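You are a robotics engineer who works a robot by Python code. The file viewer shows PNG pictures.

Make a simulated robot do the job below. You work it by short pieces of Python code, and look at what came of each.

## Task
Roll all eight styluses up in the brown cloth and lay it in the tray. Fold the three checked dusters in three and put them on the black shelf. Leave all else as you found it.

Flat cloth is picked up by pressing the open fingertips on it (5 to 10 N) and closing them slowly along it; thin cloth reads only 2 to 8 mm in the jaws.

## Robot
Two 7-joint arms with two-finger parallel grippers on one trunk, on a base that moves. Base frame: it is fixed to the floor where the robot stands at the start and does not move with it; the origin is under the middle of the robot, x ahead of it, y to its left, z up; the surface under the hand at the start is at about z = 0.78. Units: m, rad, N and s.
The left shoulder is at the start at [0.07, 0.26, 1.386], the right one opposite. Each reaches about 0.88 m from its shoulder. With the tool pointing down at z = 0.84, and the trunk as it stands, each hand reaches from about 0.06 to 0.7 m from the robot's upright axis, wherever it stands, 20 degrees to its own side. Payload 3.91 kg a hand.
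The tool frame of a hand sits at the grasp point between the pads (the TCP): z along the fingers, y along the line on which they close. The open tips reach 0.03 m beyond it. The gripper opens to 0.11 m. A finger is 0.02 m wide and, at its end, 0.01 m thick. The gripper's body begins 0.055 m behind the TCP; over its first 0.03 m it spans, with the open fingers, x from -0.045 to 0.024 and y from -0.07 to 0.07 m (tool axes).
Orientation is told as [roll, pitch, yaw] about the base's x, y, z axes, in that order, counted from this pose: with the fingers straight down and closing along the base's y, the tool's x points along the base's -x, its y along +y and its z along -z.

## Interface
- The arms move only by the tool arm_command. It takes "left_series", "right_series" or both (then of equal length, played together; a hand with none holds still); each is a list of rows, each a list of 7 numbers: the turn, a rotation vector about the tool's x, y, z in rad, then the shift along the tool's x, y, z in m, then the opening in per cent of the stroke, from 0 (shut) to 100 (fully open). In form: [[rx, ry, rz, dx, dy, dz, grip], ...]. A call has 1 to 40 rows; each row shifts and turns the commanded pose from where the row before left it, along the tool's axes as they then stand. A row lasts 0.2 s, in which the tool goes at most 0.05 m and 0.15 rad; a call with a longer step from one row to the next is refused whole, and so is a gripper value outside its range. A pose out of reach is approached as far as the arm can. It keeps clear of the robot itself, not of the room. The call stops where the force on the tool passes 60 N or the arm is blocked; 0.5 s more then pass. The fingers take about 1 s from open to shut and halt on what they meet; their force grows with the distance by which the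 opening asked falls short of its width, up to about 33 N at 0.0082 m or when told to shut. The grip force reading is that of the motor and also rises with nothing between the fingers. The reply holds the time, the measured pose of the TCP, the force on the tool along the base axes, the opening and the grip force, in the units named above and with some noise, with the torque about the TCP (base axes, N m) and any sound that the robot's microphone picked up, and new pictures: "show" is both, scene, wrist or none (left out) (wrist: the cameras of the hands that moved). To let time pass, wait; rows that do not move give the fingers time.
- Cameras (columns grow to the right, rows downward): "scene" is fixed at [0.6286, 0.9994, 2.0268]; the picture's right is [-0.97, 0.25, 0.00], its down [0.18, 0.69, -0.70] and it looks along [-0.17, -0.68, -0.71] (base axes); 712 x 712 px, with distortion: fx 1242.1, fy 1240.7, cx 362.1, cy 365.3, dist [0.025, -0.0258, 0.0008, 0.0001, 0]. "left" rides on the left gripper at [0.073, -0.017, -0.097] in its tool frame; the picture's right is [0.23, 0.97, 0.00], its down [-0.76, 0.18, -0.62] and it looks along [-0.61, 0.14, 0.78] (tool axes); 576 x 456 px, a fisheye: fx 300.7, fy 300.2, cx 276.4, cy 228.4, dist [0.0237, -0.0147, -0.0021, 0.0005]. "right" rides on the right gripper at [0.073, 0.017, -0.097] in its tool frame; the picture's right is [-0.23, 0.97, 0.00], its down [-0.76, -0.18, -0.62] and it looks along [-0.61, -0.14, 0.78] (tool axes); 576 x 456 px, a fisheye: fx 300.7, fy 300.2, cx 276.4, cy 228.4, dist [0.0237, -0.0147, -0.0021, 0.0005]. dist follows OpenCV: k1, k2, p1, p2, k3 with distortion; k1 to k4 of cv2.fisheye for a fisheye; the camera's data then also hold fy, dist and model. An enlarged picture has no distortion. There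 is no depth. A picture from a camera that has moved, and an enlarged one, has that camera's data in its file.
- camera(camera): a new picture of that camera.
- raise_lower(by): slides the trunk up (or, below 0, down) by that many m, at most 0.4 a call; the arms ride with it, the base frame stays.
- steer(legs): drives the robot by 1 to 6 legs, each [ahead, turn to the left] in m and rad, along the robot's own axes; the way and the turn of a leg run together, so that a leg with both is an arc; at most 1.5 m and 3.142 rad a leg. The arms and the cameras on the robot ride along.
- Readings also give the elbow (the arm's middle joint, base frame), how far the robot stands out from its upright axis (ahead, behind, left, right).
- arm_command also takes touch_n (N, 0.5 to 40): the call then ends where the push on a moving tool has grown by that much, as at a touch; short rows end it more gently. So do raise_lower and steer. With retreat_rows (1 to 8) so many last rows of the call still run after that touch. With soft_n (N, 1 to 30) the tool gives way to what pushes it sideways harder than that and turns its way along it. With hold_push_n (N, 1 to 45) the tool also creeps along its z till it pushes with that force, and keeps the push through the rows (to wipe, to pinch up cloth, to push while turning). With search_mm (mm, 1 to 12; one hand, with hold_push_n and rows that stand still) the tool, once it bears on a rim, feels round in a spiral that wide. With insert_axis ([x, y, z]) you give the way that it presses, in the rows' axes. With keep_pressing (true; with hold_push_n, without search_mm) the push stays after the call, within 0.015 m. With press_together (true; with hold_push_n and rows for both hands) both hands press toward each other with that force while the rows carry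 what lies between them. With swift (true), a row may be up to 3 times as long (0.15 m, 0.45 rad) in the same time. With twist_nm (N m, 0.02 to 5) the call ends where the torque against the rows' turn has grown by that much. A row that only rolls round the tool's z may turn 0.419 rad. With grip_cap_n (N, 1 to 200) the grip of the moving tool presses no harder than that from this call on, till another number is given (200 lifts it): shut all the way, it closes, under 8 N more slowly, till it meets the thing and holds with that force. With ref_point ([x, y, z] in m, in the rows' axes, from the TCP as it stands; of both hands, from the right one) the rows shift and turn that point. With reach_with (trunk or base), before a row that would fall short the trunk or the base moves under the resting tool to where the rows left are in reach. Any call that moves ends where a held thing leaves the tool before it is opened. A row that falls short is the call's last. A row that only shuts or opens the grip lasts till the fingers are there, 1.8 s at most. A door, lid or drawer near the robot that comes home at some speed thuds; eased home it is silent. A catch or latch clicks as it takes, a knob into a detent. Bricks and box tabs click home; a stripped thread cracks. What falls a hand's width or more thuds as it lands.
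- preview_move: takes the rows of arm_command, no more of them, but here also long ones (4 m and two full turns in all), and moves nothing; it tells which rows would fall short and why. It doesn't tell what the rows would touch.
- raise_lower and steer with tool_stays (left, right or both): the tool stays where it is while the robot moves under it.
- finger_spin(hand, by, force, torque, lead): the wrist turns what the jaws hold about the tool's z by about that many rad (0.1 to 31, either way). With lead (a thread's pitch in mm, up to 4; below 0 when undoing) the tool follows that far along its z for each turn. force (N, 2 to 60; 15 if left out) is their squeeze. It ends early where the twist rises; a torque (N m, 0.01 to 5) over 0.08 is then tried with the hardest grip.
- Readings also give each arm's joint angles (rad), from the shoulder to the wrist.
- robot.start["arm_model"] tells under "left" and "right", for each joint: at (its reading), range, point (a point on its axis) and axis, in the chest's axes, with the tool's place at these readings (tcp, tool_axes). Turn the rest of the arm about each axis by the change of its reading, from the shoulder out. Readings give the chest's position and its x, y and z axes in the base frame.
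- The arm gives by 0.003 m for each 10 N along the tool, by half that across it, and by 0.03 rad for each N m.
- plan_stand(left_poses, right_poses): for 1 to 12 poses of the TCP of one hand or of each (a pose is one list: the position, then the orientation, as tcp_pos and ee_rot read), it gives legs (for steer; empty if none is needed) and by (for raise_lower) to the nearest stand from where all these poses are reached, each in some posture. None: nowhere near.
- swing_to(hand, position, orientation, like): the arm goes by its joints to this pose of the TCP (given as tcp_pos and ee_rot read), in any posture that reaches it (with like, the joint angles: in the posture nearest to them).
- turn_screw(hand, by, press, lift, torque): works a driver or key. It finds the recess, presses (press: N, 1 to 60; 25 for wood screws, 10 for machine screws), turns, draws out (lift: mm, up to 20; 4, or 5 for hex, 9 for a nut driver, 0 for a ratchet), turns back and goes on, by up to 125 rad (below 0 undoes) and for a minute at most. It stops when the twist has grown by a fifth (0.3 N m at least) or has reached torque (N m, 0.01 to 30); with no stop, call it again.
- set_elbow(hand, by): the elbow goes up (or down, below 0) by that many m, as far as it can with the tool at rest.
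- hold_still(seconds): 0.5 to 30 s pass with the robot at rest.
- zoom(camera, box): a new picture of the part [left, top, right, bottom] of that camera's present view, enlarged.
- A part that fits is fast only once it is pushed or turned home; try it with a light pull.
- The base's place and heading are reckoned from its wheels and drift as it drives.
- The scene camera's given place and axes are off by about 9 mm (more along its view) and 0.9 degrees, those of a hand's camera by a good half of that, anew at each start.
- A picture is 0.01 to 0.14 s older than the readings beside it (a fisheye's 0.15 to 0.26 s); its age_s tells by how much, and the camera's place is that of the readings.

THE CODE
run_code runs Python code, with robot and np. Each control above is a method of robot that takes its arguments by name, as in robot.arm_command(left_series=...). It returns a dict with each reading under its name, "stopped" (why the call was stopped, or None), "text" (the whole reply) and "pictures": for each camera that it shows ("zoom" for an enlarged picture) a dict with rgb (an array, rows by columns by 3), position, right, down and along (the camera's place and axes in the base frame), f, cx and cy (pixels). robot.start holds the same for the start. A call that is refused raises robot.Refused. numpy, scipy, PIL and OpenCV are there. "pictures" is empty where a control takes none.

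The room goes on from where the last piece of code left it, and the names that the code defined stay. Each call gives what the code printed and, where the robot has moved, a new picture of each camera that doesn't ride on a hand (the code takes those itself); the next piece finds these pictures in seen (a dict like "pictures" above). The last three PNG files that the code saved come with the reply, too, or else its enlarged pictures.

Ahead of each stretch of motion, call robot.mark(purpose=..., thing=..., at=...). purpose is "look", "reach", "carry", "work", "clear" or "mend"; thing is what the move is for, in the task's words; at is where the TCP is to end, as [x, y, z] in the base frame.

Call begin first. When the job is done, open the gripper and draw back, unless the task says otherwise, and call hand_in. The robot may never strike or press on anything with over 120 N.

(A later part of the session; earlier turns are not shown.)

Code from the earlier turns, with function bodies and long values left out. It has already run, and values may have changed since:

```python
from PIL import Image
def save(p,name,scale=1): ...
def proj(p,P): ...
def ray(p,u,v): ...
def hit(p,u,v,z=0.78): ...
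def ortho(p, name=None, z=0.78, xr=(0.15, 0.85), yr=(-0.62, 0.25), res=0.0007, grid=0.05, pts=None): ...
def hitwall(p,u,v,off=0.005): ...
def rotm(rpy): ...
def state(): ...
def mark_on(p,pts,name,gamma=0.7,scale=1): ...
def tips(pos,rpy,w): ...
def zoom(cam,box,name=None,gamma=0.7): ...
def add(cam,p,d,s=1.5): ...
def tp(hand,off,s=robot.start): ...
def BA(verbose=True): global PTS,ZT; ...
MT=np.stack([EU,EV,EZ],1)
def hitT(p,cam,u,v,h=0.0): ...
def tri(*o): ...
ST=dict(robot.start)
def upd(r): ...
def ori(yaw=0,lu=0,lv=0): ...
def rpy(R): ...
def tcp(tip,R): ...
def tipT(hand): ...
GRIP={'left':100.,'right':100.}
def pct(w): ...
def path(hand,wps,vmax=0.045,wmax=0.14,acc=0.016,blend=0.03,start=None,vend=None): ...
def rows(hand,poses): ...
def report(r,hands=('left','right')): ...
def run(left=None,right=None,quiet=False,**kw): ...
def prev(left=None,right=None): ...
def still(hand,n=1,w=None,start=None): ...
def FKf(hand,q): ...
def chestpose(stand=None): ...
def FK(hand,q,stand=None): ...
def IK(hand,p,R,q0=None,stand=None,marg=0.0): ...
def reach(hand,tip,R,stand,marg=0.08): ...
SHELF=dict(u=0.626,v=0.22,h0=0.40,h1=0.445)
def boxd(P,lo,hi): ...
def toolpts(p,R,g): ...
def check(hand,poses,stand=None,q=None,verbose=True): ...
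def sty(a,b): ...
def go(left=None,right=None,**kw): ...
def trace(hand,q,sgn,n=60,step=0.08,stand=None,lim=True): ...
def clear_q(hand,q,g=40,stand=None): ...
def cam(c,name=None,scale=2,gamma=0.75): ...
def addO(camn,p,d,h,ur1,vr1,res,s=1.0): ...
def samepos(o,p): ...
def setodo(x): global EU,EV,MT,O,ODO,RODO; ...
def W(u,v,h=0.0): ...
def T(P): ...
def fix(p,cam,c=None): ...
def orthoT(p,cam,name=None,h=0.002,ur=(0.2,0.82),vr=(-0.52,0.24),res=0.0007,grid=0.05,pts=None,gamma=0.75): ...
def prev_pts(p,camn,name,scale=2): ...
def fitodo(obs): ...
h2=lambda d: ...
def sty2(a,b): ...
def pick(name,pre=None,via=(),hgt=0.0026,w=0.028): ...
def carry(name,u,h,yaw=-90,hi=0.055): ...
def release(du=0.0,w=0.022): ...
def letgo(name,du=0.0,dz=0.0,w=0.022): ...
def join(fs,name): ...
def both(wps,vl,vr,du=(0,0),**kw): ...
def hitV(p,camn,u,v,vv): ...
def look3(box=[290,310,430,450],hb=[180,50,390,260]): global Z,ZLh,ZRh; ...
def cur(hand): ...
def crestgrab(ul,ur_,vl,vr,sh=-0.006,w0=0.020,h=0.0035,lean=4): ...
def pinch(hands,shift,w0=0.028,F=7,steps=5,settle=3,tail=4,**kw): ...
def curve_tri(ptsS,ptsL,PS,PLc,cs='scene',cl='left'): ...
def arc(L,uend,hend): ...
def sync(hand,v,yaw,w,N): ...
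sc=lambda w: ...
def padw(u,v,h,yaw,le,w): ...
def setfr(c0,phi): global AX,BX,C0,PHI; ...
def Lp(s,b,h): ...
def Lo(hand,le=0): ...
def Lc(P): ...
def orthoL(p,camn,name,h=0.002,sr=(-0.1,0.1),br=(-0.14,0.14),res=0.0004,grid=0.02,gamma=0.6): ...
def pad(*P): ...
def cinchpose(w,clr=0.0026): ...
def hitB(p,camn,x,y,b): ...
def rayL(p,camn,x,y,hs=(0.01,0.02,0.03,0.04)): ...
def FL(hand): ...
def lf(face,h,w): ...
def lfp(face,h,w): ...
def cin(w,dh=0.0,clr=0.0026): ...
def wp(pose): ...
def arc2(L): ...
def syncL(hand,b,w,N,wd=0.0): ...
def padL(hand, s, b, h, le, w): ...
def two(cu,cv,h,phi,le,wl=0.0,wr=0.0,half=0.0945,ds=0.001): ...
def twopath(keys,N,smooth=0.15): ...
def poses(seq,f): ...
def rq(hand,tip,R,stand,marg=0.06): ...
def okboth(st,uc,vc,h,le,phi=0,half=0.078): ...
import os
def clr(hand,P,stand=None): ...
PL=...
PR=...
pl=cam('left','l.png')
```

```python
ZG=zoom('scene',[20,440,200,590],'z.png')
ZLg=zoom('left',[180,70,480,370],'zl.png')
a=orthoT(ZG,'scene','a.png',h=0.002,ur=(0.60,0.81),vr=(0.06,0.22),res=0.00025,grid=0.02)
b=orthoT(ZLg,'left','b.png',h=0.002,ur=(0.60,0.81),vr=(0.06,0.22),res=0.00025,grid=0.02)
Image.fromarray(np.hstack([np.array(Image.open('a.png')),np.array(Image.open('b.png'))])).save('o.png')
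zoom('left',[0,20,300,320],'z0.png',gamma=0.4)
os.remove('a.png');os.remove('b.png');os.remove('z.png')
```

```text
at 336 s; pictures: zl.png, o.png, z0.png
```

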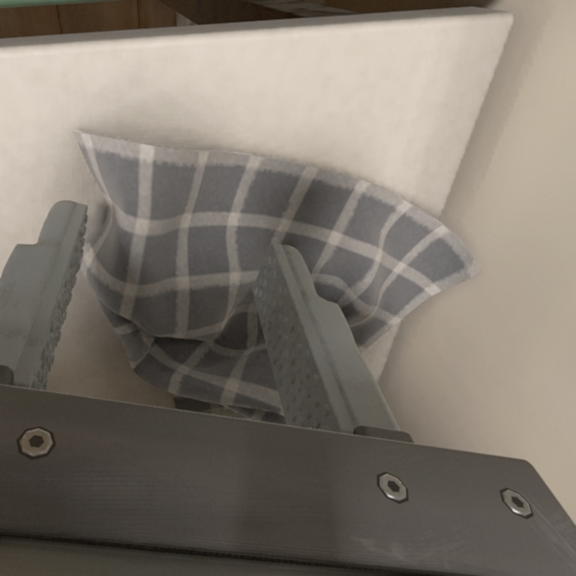

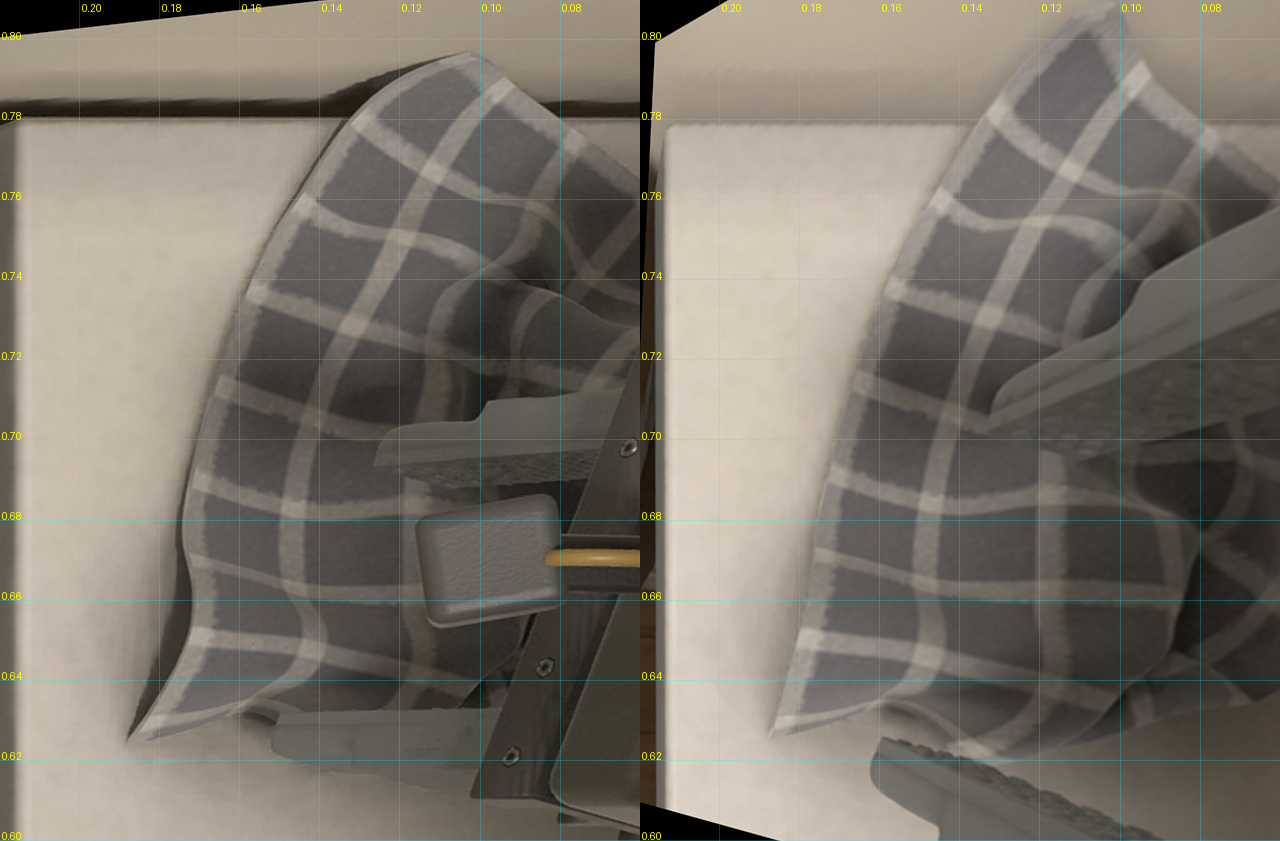

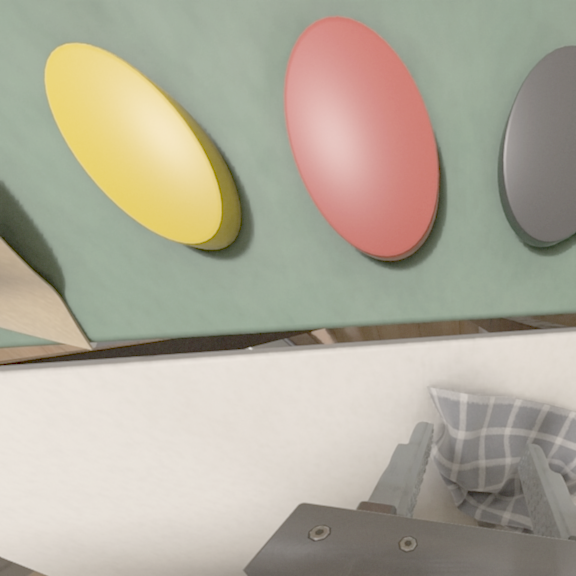

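```python
Zgap=zoom('left',[0,50,140,170],'z0.png',gamma=0.4)
Zgap2=zoom('left',[250,0,470,130],'z1.png',gamma=0.4)
a=orthoT(pl,'left','o.png',h=-0.78,ur=(-0.3,1.0),vr=(-0.1,0.4),res=0.0012,grid=0.1,gamma=0.4)
print(np.round(T(np.array(pl['position'])),3))
```

```text
[0.64  0.233 0.163]
at 336 s; pictures: z0.png, z1.png, o.png
```

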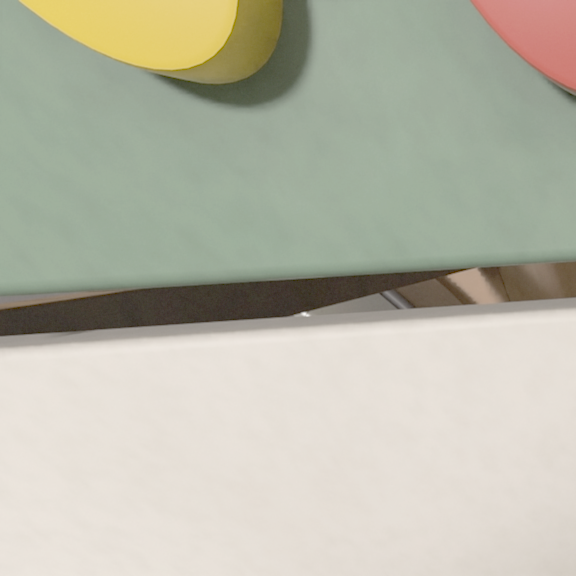

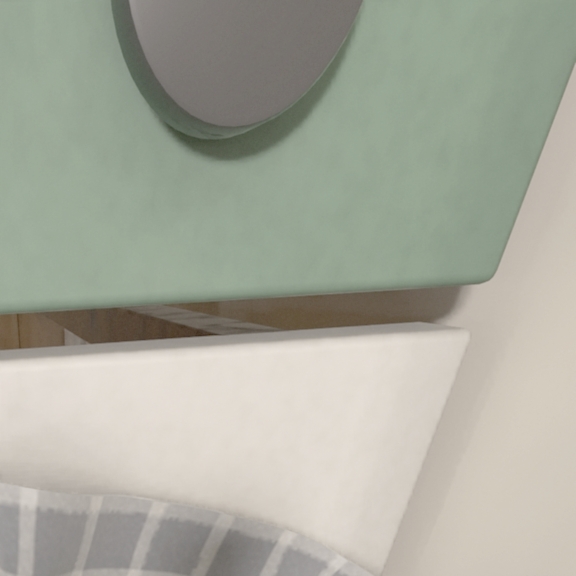

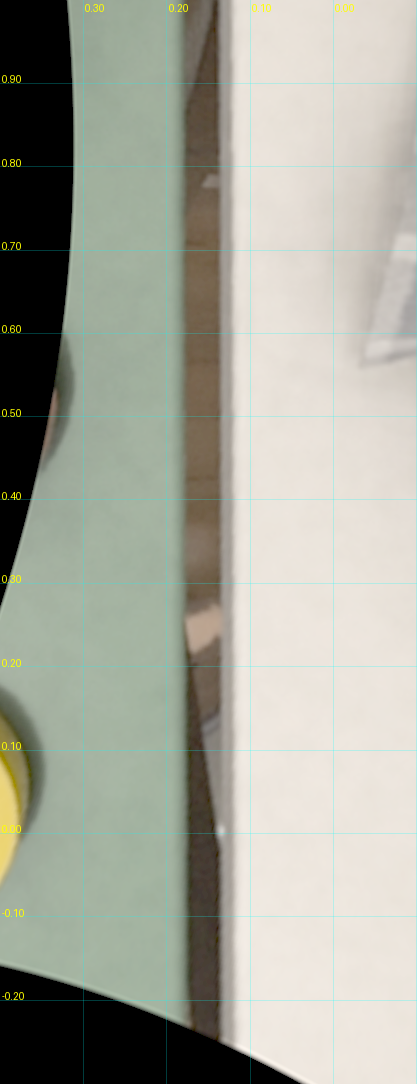

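```python
PL=path('left',[((0.688,0.154,0.021),ori(-103,-5),0.04,0.012),((0.695,0.1525,0.004),ori(-102,0),0.037)],vmax=0.03,acc=0.012)
PL+=[PL[-1]]
clr('left',PL)
st_=PL[-1]
D=[st_]*3+path('left',[((0.56,0.165,0.004),ori(-80),None,0.05),((0.47,0.135,0.004),ori(-50),None,0.05),((0.39,0.055,0.004),ori(-17),None,0.05),((0.345,-0.04,0.004),ori(5),None)],vmax=0.03,wmax=0.13,acc=0.008,start=st_)
check('left',PL+D)
prev(PL+D)
```

```text
[0.66  0.157 0.034] shelf [0.095 0.023 0.102 0.169 0.058 0.027 0.015] elb [0.49 0.31 0.45] j5 [0.622 0.158 0.329] e 0.0
[0.676 0.155 0.027] shelf [0.083 0.03  0.108 0.176 0.047 0.02  0.014] elb [0.49 0.29 0.44] j5 [0.639 0.152 0.322] e 0.0001
[0.689 0.154 0.017] shelf [0.074 0.041 0.118 0.186 0.041 0.02  0.019] elb [0.49 0.26 0.43] j5 [0.657 0.144 0.311] e 0.0002
[0.694 0.153 0.007] shelf [0.073 0.052 0.127 0.195 0.044 0.026 0.03 ] elb [0.48 0.23 0.41] j5 [0.668 0.135 0.3  ] e 0.0
[0.695 0.152 0.004] shelf [0.076 0.057 0.13  0.198 0.048 0.031 0.036] elb [0.48 0.22 0.4 ] j5 [0.671 0.131 0.295] e 0.0001
[0.695 0.152 0.004] shelf [0.076 0.057 0.13  0.198 0.048 0.031 0.036] elb [0.48 0.22 0.4 ] j5 [0.671 0.131 0.295] e 0.0001
left 30 {'shelf': 0.0137, 'wall': 0.0302, 'table': 0.004, 'ik': 0.0601} q end [ 0.83  0.21 -1.36  1.69 -1.47 -0.63  3.  ]
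30 rows: left hand would fall short: row 24, 25, 26, 27, 28, 29 (row 24: joint 5, 7 at its end (1 is at the shoulder); short by 0.011 m and 0.052 rad; another posture of the arm reaches the last pose; with reach_with the robot looks for a place from which the rows are in reach)
at 336 s; pictures: scene
```

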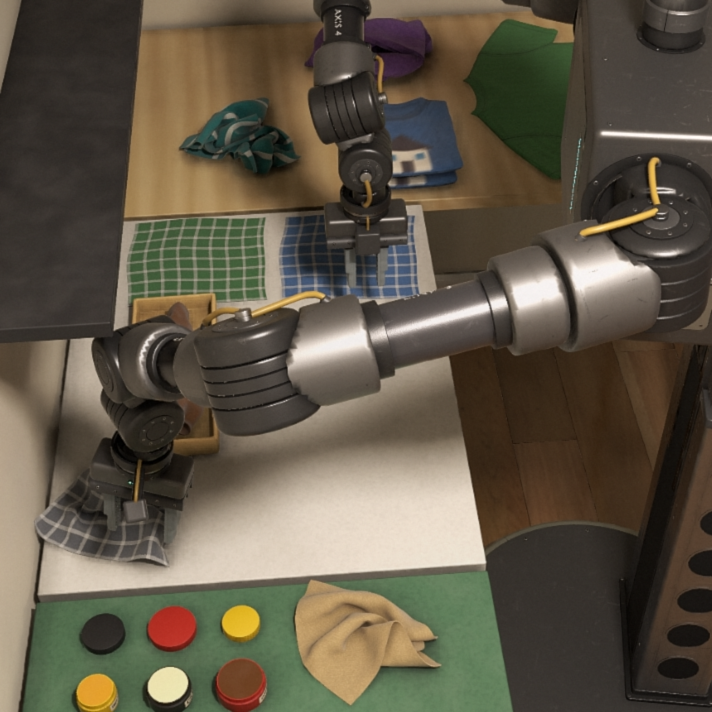

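```python
def oriX(yaw,tx):  # lean about the closing axis; tx>0: body leans away from the camera side
    R=ori(yaw); x=R[:,0]@MT
    return ori(yaw,-tx*x[0],-tx*x[1])
R0_=oriX(-130,4)
PL=path('left',[((0.683,0.148,0.02),ori(-122,-6,-2),0.036,0.012),((0.689,0.144,0.004),R0_,0.032)],vmax=0.03,acc=0.012)
PL+=[PL[-1]]
clr('left',PL)
st_=PL[-1]
D=[st_]*3+path('left',[((0.555,0.157,0.004),oriX(-108,3),None,0.05),((0.47,0.125,0.004),oriX(-78,2),None,0.05),((0.40,0.06,0.004),oriX(-47,1),None,0.05),((0.36,0.0,0.004),ori(-27),None)],vmax=0.03,wmax=0.13,acc=0.008,start=st_)
check('left',PL+D)
prev(PL+D);
```

```text
[0.657 0.157 0.035] shelf [0.096 0.022 0.101 0.168 0.059 0.028 0.016] elb [0.49 0.31 0.45] j5 [0.618 0.158 0.33 ] e 0.0001
[0.664 0.155 0.031] shelf [0.088 0.026 0.105 0.172 0.053 0.024 0.015] elb [0.49 0.29 0.45] j5 [0.625 0.151 0.326] e 0.0
[0.675 0.151 0.025] shelf [0.077 0.033 0.111 0.178 0.045 0.021 0.015] elb [0.49 0.27 0.45] j5 [0.635 0.14  0.319] e 0.0
[0.683 0.148 0.017] shelf [0.071 0.041 0.118 0.185 0.042 0.021 0.019] elb [0.49 0.25 0.44] j5 [0.644 0.13  0.311] e 0.0001
[0.687 0.146 0.01 ] shelf [0.069 0.049 0.124 0.192 0.042 0.024 0.026] elb [0.49 0.23 0.43] j5 [0.65  0.122 0.303] e 0.0001
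[0.688 0.144 0.006] shelf [0.07  0.055 0.129 0.197 0.044 0.027 0.031] elb [0.49 0.22 0.42] j5 [0.653 0.117 0.297] e 0.0
[0.689 0.144 0.004] shelf [0.071 0.057 0.131 0.198 0.045 0.029 0.033] elb [0.49 0.22 0.42] j5 [0.654 0.115 0.295] e 0.0
[0.689 0.144 0.004] shelf [0.071 0.057 0.131 0.198 0.045 0.029 0.033] elb [0.49 0.22 0.42] j5 [0.654 0.115 0.295] e 0.0
left 31 {'shelf': 0.0147, 'wall': 0.0172, 'table': 0.0033, 'ik': 0.0002} q end [ 1.14  0.15 -1.77  1.87 -1.45 -0.48  3.  ]
31 rows: every row is in reach
at 336 s; pictures: scene
```

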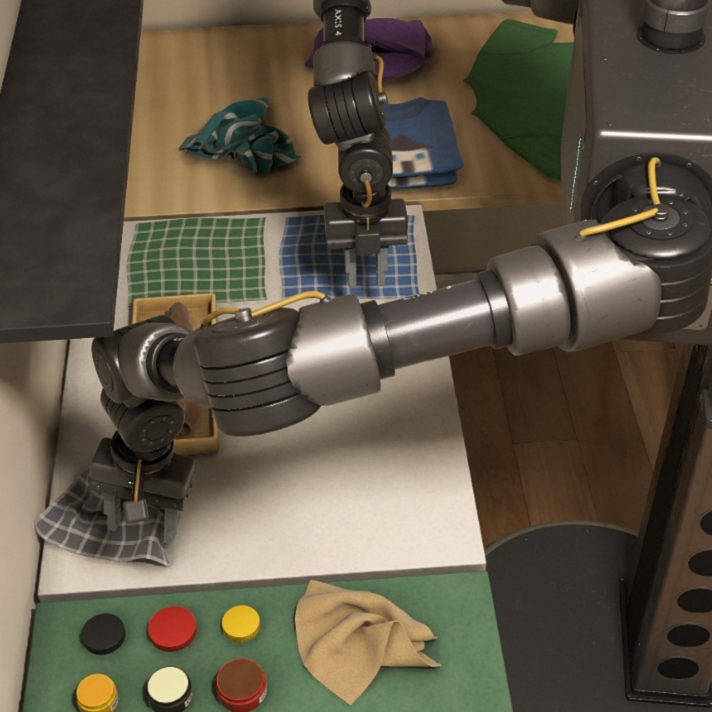

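```python
robot.mark(purpose='reach',thing='grey checked duster',at=[float(x) for x in PL[-1][0]])
r=go(PL)
pl=cam('left','l.png')
st_=(cur('left')[0],cur('left')[1],GRIP['left'])
h0=float(tipT('left')[2])
D=[st_]*3+path('left',[((0.555,0.157,h0),oriX(-108,3),None,0.05),((0.47,0.125,h0),oriX(-80,2),None,0.05),((0.405,0.065,h0),oriX(-52,1),None,0.05),((0.368,0.008,h0),ori(-35),None)],vmax=0.03,wmax=0.13,acc=0.008,start=st_)
D+=[D[-1]]
check('left',D)
robot.mark(purpose='work',thing='grey checked duster',at=[float(x) for x in D[-1][0]])
r=go(D,hold_push_n=3)
pl2=cam('left','l0.png'); pr=cam('right','r.png')
```

```text
left tip [0.6894 0.1439 0.0047] rpy [   0.     4.3 -131.2] F [-0.1, -0.1, -0.3] w 0.0325 gf 0.0 q [ 1.4   0.18 -2.22  0.76 -0.97  0.27  0.22] elb [0.49 0.22 0.41]
t 338.6 chest 1.2746 ["left joints allow a turn about the tool's z of: [3.491, -3.491]"]
left 23 {'shelf': 0.0293, 'wall': 0.0172, 'table': 0.0039, 'ik': 0.0001} q end [ 1.19  0.17 -1.83  1.88 -1.38 -0.45  2.85]
left tip [0.3681 0.0082 0.    ] rpy [  0.    0.1 -36. ] F [0.8, 0.4, 3.5] w 0.0325 gf 0.0 q [ 1.16  0.18 -1.78  1.86 -1.42 -0.47  2.83] elb [0.46 0.22 0.34]
t 343.4 chest 1.2746 ["left joints allow a turn about the tool's z of: [5.934, -0.175]"]
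at 343 s; pictures: scene, l.png, l0.png, r.png
```

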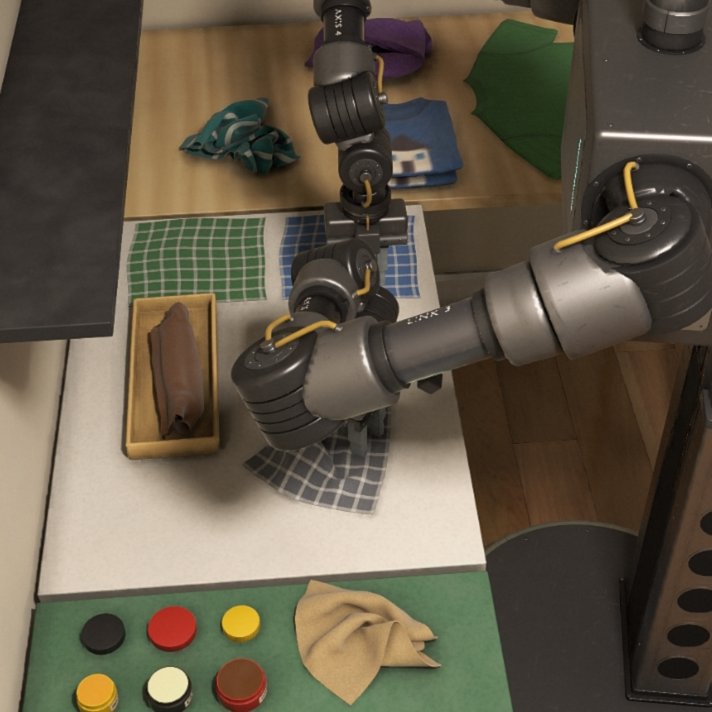

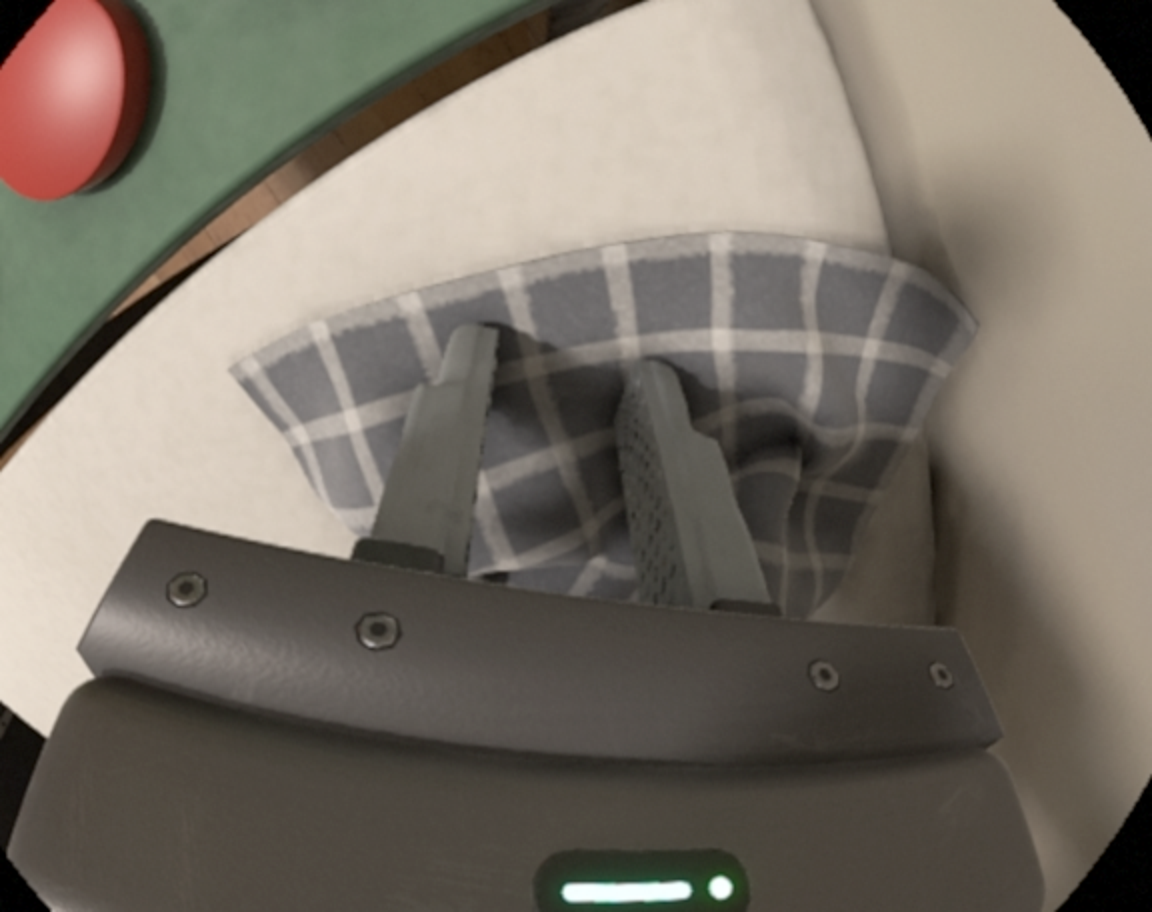

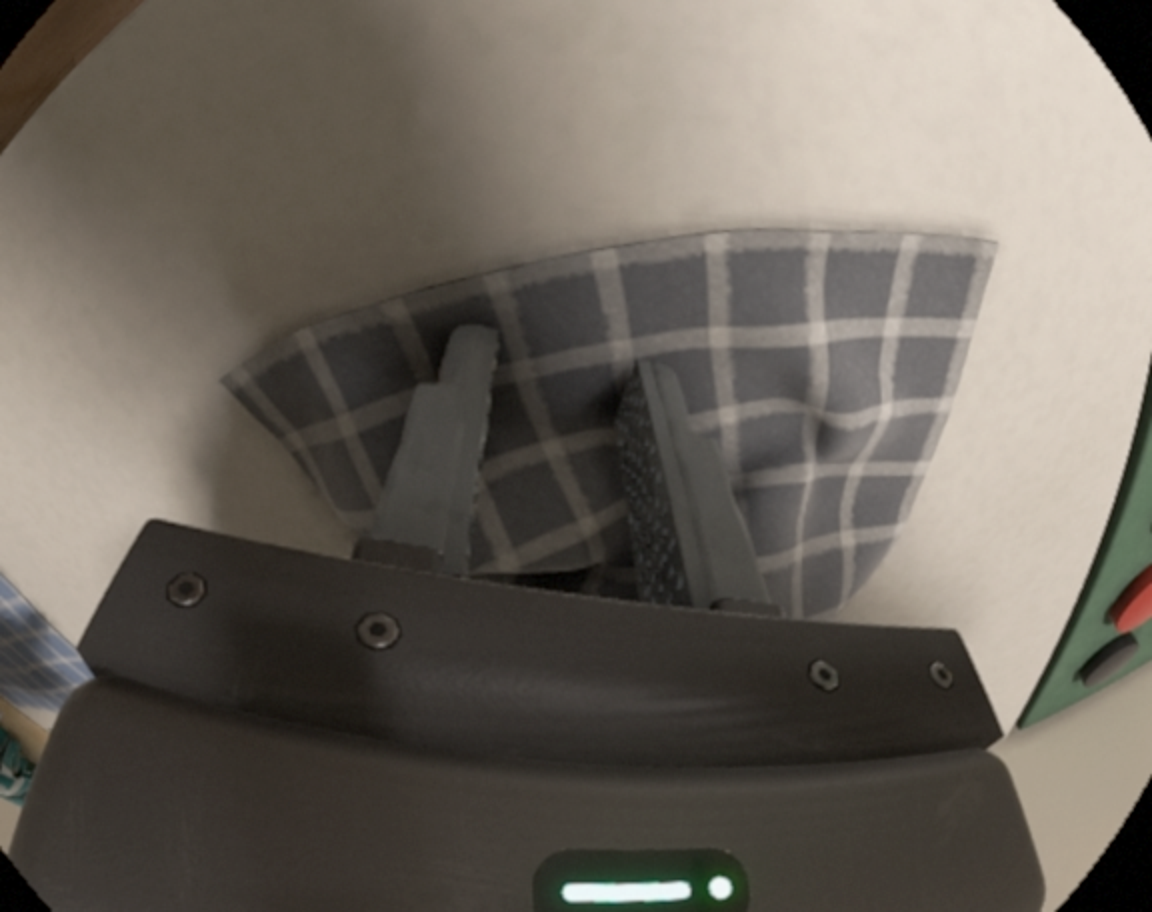

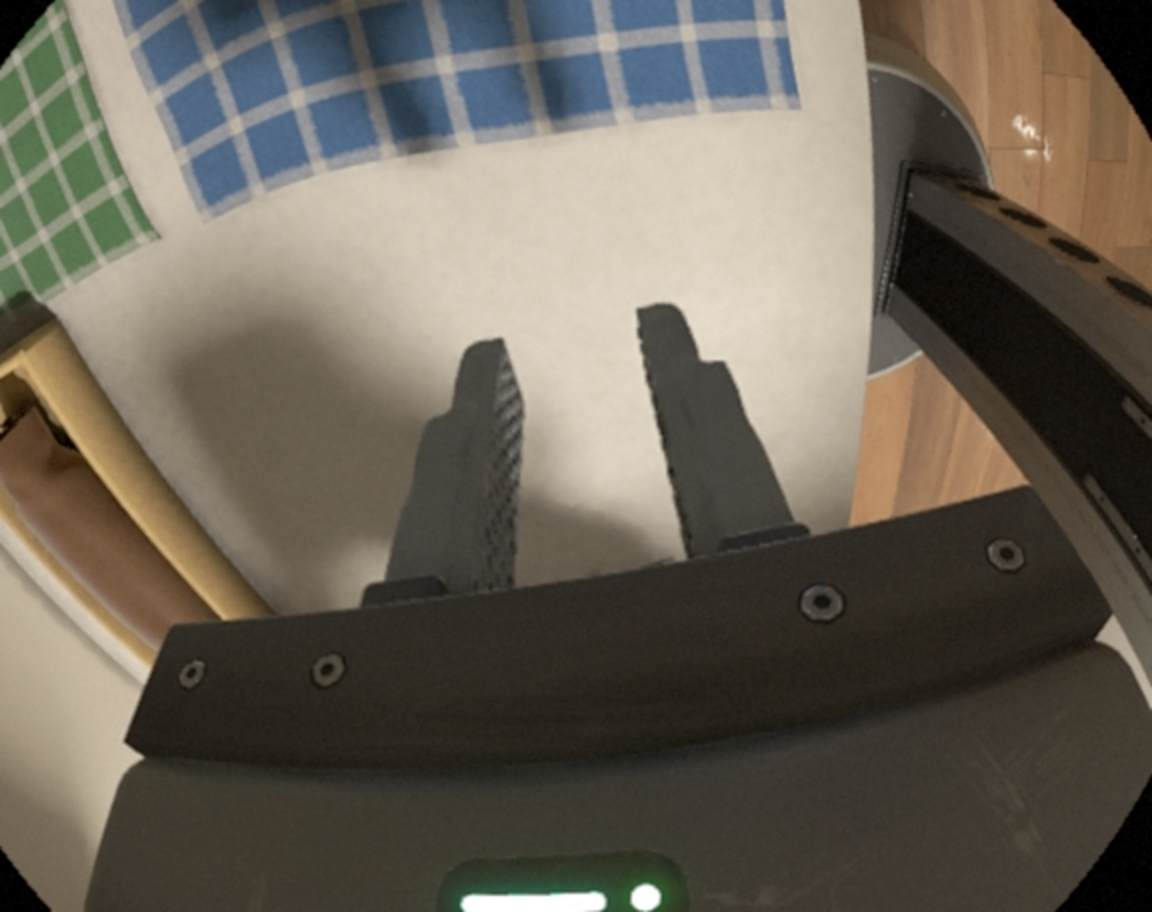

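```python
pz=zoom('scene',[85,285,265,465],'z.png')
ZG=zoom('scene',[230,370,410,550],None)
a=orthoT(ZG,'scene','a.png',h=0.002,ur=(0.30,0.56),vr=(-0.10,0.16),res=0.0004,grid=0.02)
b=orthoT(pl2,'left','b.png',h=0.002,ur=(0.30,0.56),vr=(-0.10,0.16),res=0.0004,grid=0.02)
Image.fromarray(np.hstack([np.array(Image.open('a.png')),np.array(Image.open('b.png'))])).save('o.png')
os.remove('a.png');os.remove('b.png')
```

```text
at 343 s; pictures: z.png, o.png
```

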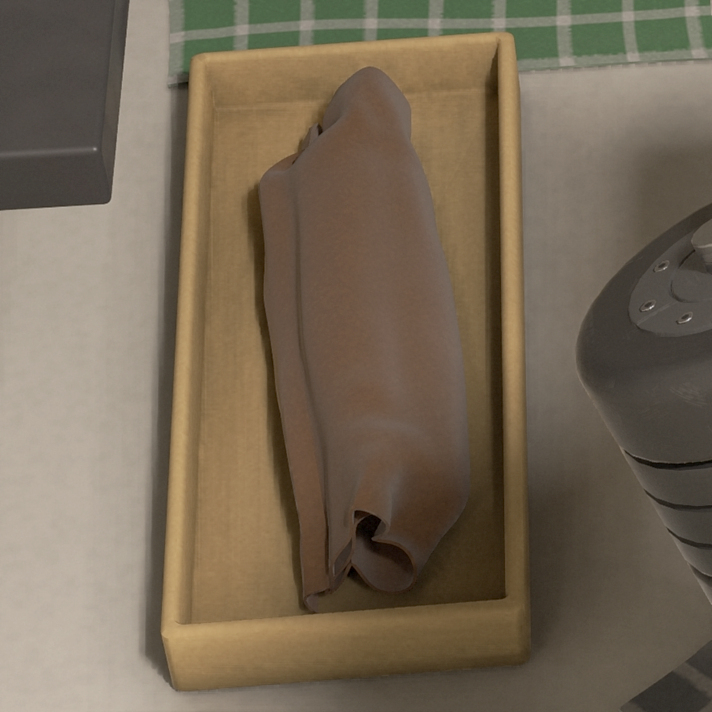

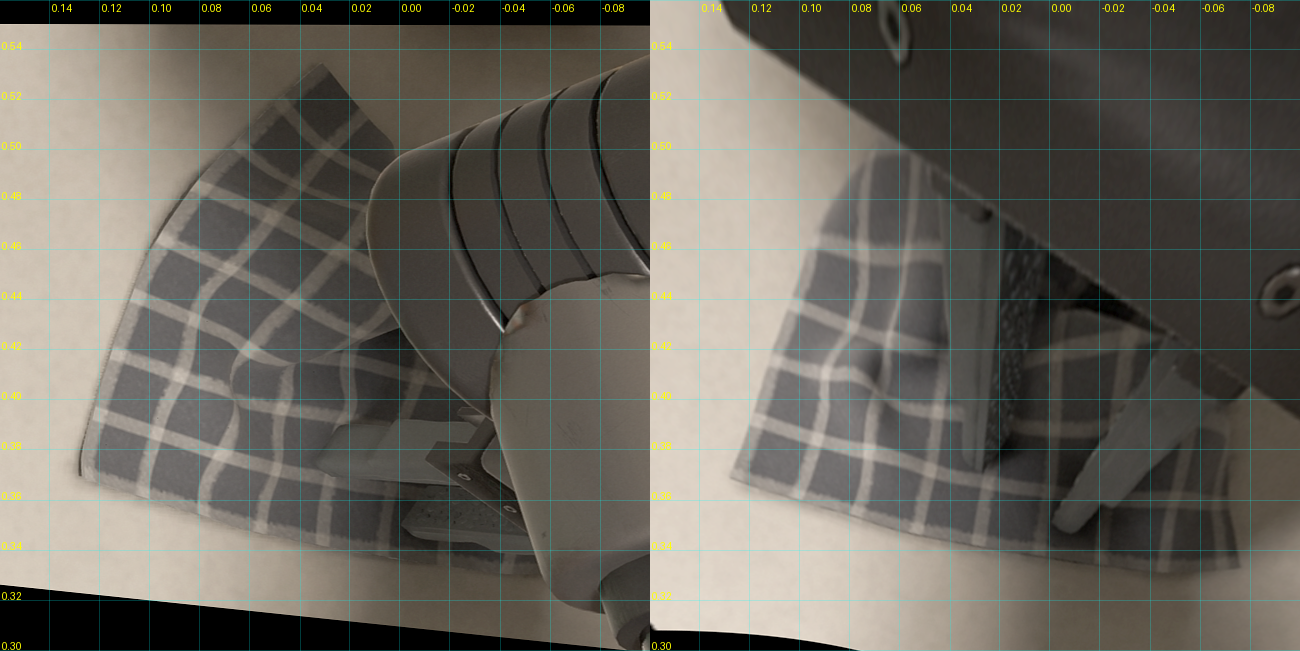

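```python
tl=tipT('left')
PL=path('left',[((tl[0],tl[1],0.014),None,None,0.008),((0.374,0.06,0.03),ori(-75),0.03,0.03),((0.380,0.103,0.016),ori(-106),0.028)],vmax=0.04,wmax=0.145,acc=0.02)
PR=path('right',[((0.35,-0.17,0.05),None,None,0.04),((0.351,-0.075,0.03),ori(86),None,0.015),((0.351,-0.058,0.02),ori(86),None)],vmax=0.022)
PR=[PR[0]]*0+PR
n=len(PL)-len(PR)
if n>0: PR=[(cur('right')[0],cur('right')[1],GRIP['right'])]*n+PR
pad(PL,PR)
for a,b in zip(PL,PR): print(np.round(T(a[0]),3),np.round(T(b[0]),3),round(np.linalg.norm(a[0]-b[0]),3))
check('left',PL);check('right',PR)
robot.mark(purpose='reach',thing='grey checked duster',at=[float(x) for x in PL[-1][0]])
r=go(PL,PR)
HL=cam('left','l.png'); HR=cam('right','r.png')
```

```text
[0.368 0.009 0.041] [ 0.35  -0.236  0.1  ] 0.252
[0.369 0.016 0.046] [ 0.35  -0.228  0.098] 0.251
[0.37  0.026 0.05 ] [ 0.35  -0.21   0.092] 0.241
[0.371 0.036 0.053] [ 0.35  -0.191  0.086] 0.231
[0.372 0.046 0.055] [ 0.35  -0.171  0.081] 0.22
[0.374 0.057 0.056] [ 0.35  -0.152  0.076] 0.211
[0.375 0.067 0.056] [ 0.35  -0.132  0.072] 0.201
[0.376 0.078 0.054] [ 0.351 -0.112  0.068] 0.192
[0.378 0.088 0.051] [ 0.351 -0.093  0.064] 0.183
[0.379 0.096 0.048] [ 0.351 -0.074  0.058] 0.172
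[0.38  0.101 0.047] [ 0.351 -0.062  0.052] 0.166
[0.38  0.103 0.046] [ 0.351 -0.058  0.05 ] 0.164
[0.38  0.103 0.046] [ 0.351 -0.058  0.05 ] 0.164
left 13 {'shelf': 0.0997, 'wall': 0.2441, 'table': 0.0105, 'ik': 0.0002} q end [ 1.23  0.43 -1.86  2.07 -1.34 -0.48  1.53]
right 13 {'shelf': 0.1592, 'wall': 0.3162, 'table': 0.02, 'ik': 0.0001} q end [ 1.4  -0.11 -2.06  1.79 -1.14 -0.27  1.78]
left tip [0.3806 0.1028 0.0161] rpy [   0.1   -0.4 -107.4] F [0.1, -0.3, 0.0] w 0.0294 gf 0.1 q [ 1.39  0.37 -2.11  2.09 -1.1  -0.44  1.55] elb [0.48 0.29 0.41]
right tip [ 0.3513 -0.058   0.0192] rpy [ 0.3  0.2 84.9] F [0.0, 0.0, 0.0] w 0.0299 gf 0.1 q [ 1.4  -0.11 -2.06  1.78 -1.14 -0.26  1.78] elb [ 0.4  -0.26  0.42]
t 346.2 chest 1.2744 ["left joints allow a turn about the tool's z of: [4.538, -1.396]", "right joints allow a turn about the tool's z of: [1.222, -4.887]"]
at 346 s; pictures: scene, l.png, r.png
```

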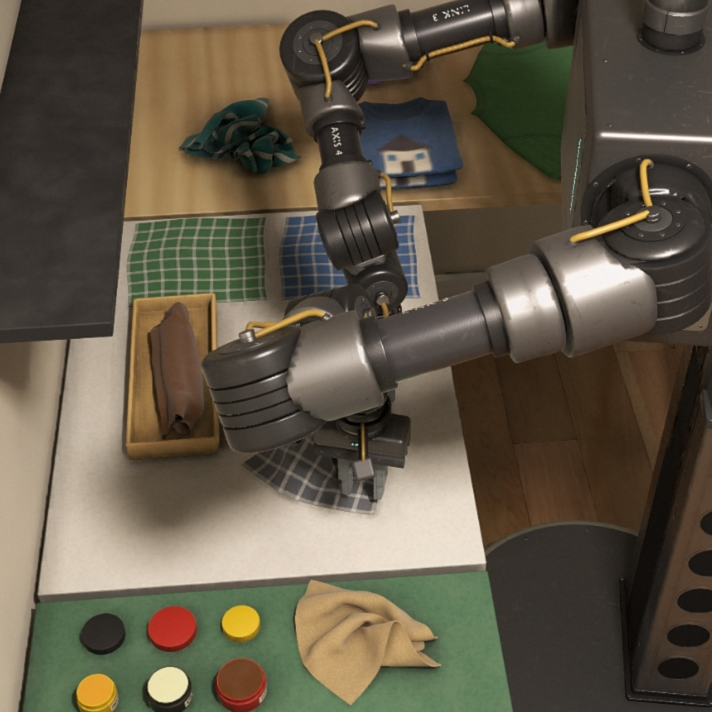

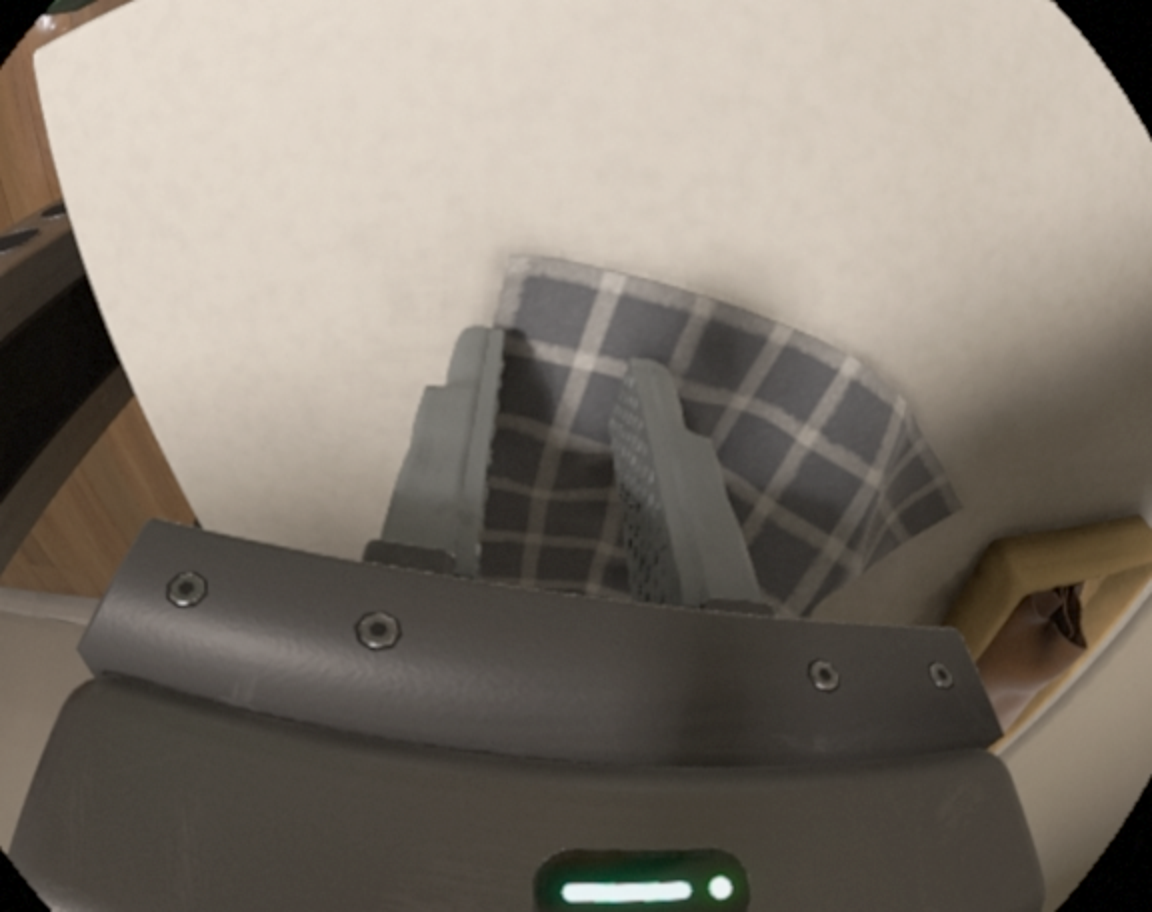

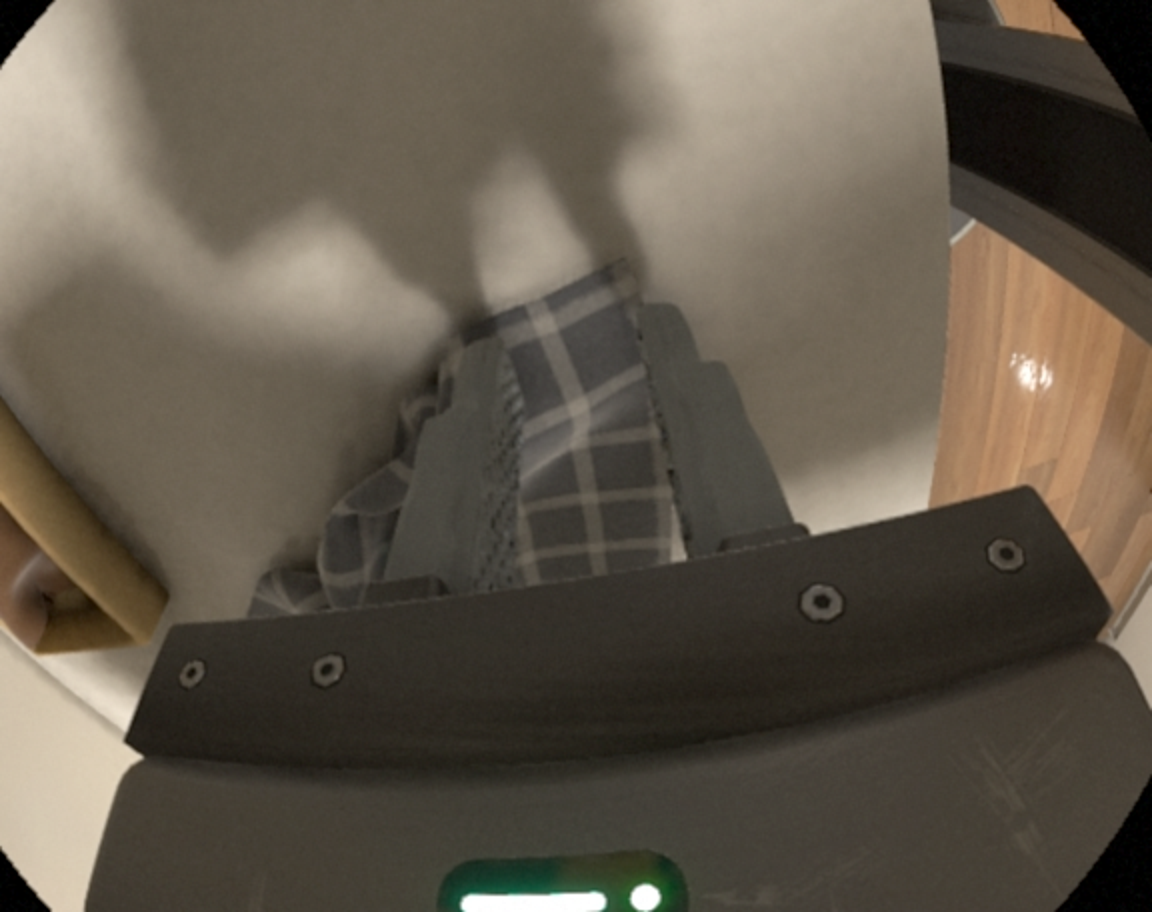

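```python
def both(hl,hr,ur,dv=0.05,h=0.002,res=0.0002,name='o.png',gamma=0.6,grid=0.01):
    tl,tr=tipT('left'),tipT('right')
    orthoT(hl,'left','a.png',h=h,ur=ur,vr=(tl[1]-dv,tl[1]+dv),res=res,grid=grid,gamma=gamma)
    orthoT(hr,'right','b.png',h=h,ur=ur,vr=(tr[1]-dv,tr[1]+dv),res=res,grid=grid,gamma=gamma)
    a,b=np.array(Image.open('a.png')),np.array(Image.open('b.png'));n=min(len(a),len(b))
    Image.fromarray(np.hstack([a[:n],b[:n]])).save(name);os.remove('a.png');os.remove('b.png')
ZLh=zoom('left',[170,70,410,310],None); ZRh=zoom('right',[160,70,400,310],'zr.png',gamma=0.55)
both(ZLh,ZRh,(0.31,0.43))
print(tri((pl2,'left',222/2,379/2),(HR,'right',626/2,258/2)))
print(tri((pl2,'left',303/2,333/2),(HR,'right',638/2,368/2)))
```

```text
(array([ 0.3328, -0.0736,  0.0033]), np.float64(0.00029950950503592296))
(array([ 0.3346, -0.0432,  0.0039]), np.float64(0.002514613155319695))
at 346 s; pictures: zr.png, o.png
```

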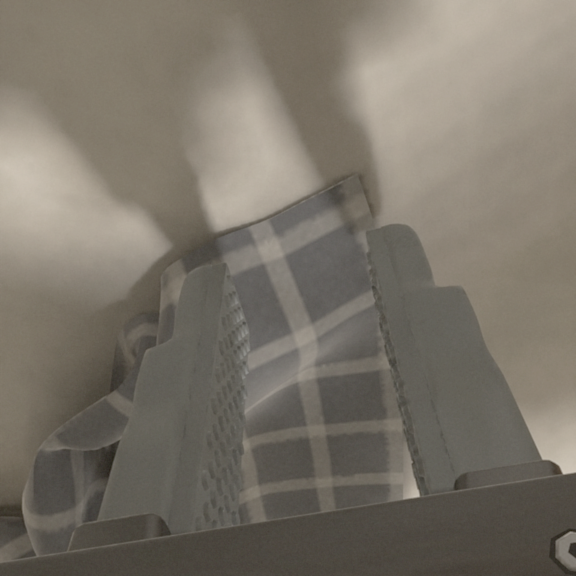

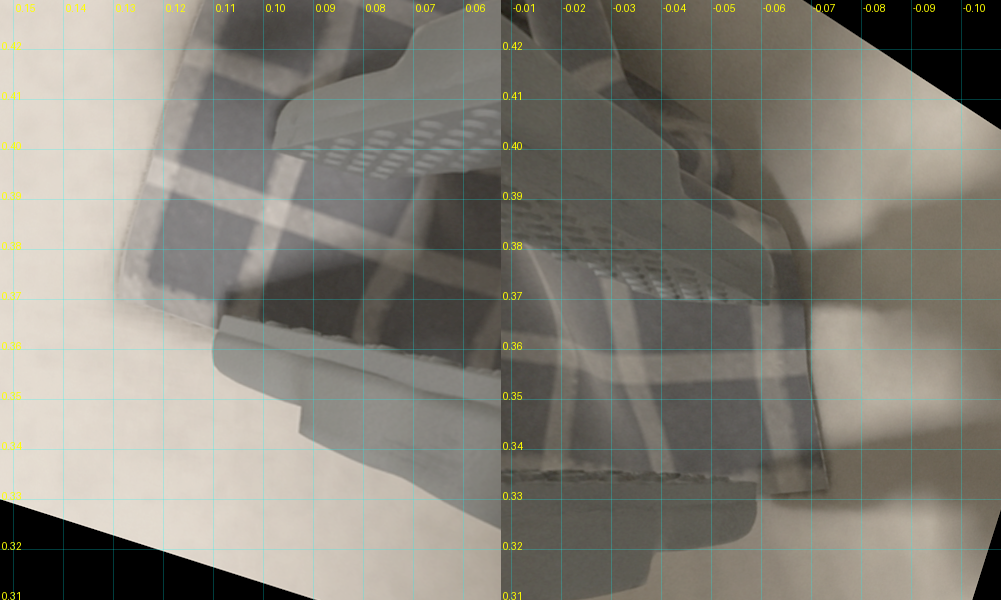

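```python
PL=path('left',[((0.380,0.1035,0.003),ori(-106),None)],vmax=0.02,acc=0.012)
PR=path('right',[((0.351,-0.056,0.003),ori(86),None)],vmax=0.02,acc=0.012)
robot.mark(purpose='reach',thing='grey checked duster',at=[float(x) for x in PL[-1][0]])
r=go(PL,PR,quiet=True)
r=pinch(('left','right'),{'left':(0.0105,-0.003),'right':(0.011,-0.001)},F=6)
HL=cam('left','l.png'); HR=cam('right','r.png')
```

```text
left tip [ 0.39    0.101  -0.0011] rpy [  -0.2    0.2 -107.1] F [-1.2, 0.8, 6.1] w 0.0021 gf 21.4 q [ 1.37  0.36 -2.12  2.01 -1.07 -0.43  1.5 ] elb [0.48 0.29 0.41]
right tip [ 0.3616 -0.0568 -0.0008] rpy [-0.3  0.  84.4] F [-1.1, 0.5, 5.6] w 0.0023 gf 22.6 q [ 1.36 -0.11 -2.08  1.71 -1.11 -0.28  1.72] elb [ 0.39 -0.26  0.4 ]
t 350.1 chest 1.2754 ["left joints allow a turn about the tool's z of: [4.538, -1.571]", "right joints allow a turn about the tool's z of: [1.396, -4.887]"]
at 350 s; pictures: scene, l.png, r.png
```

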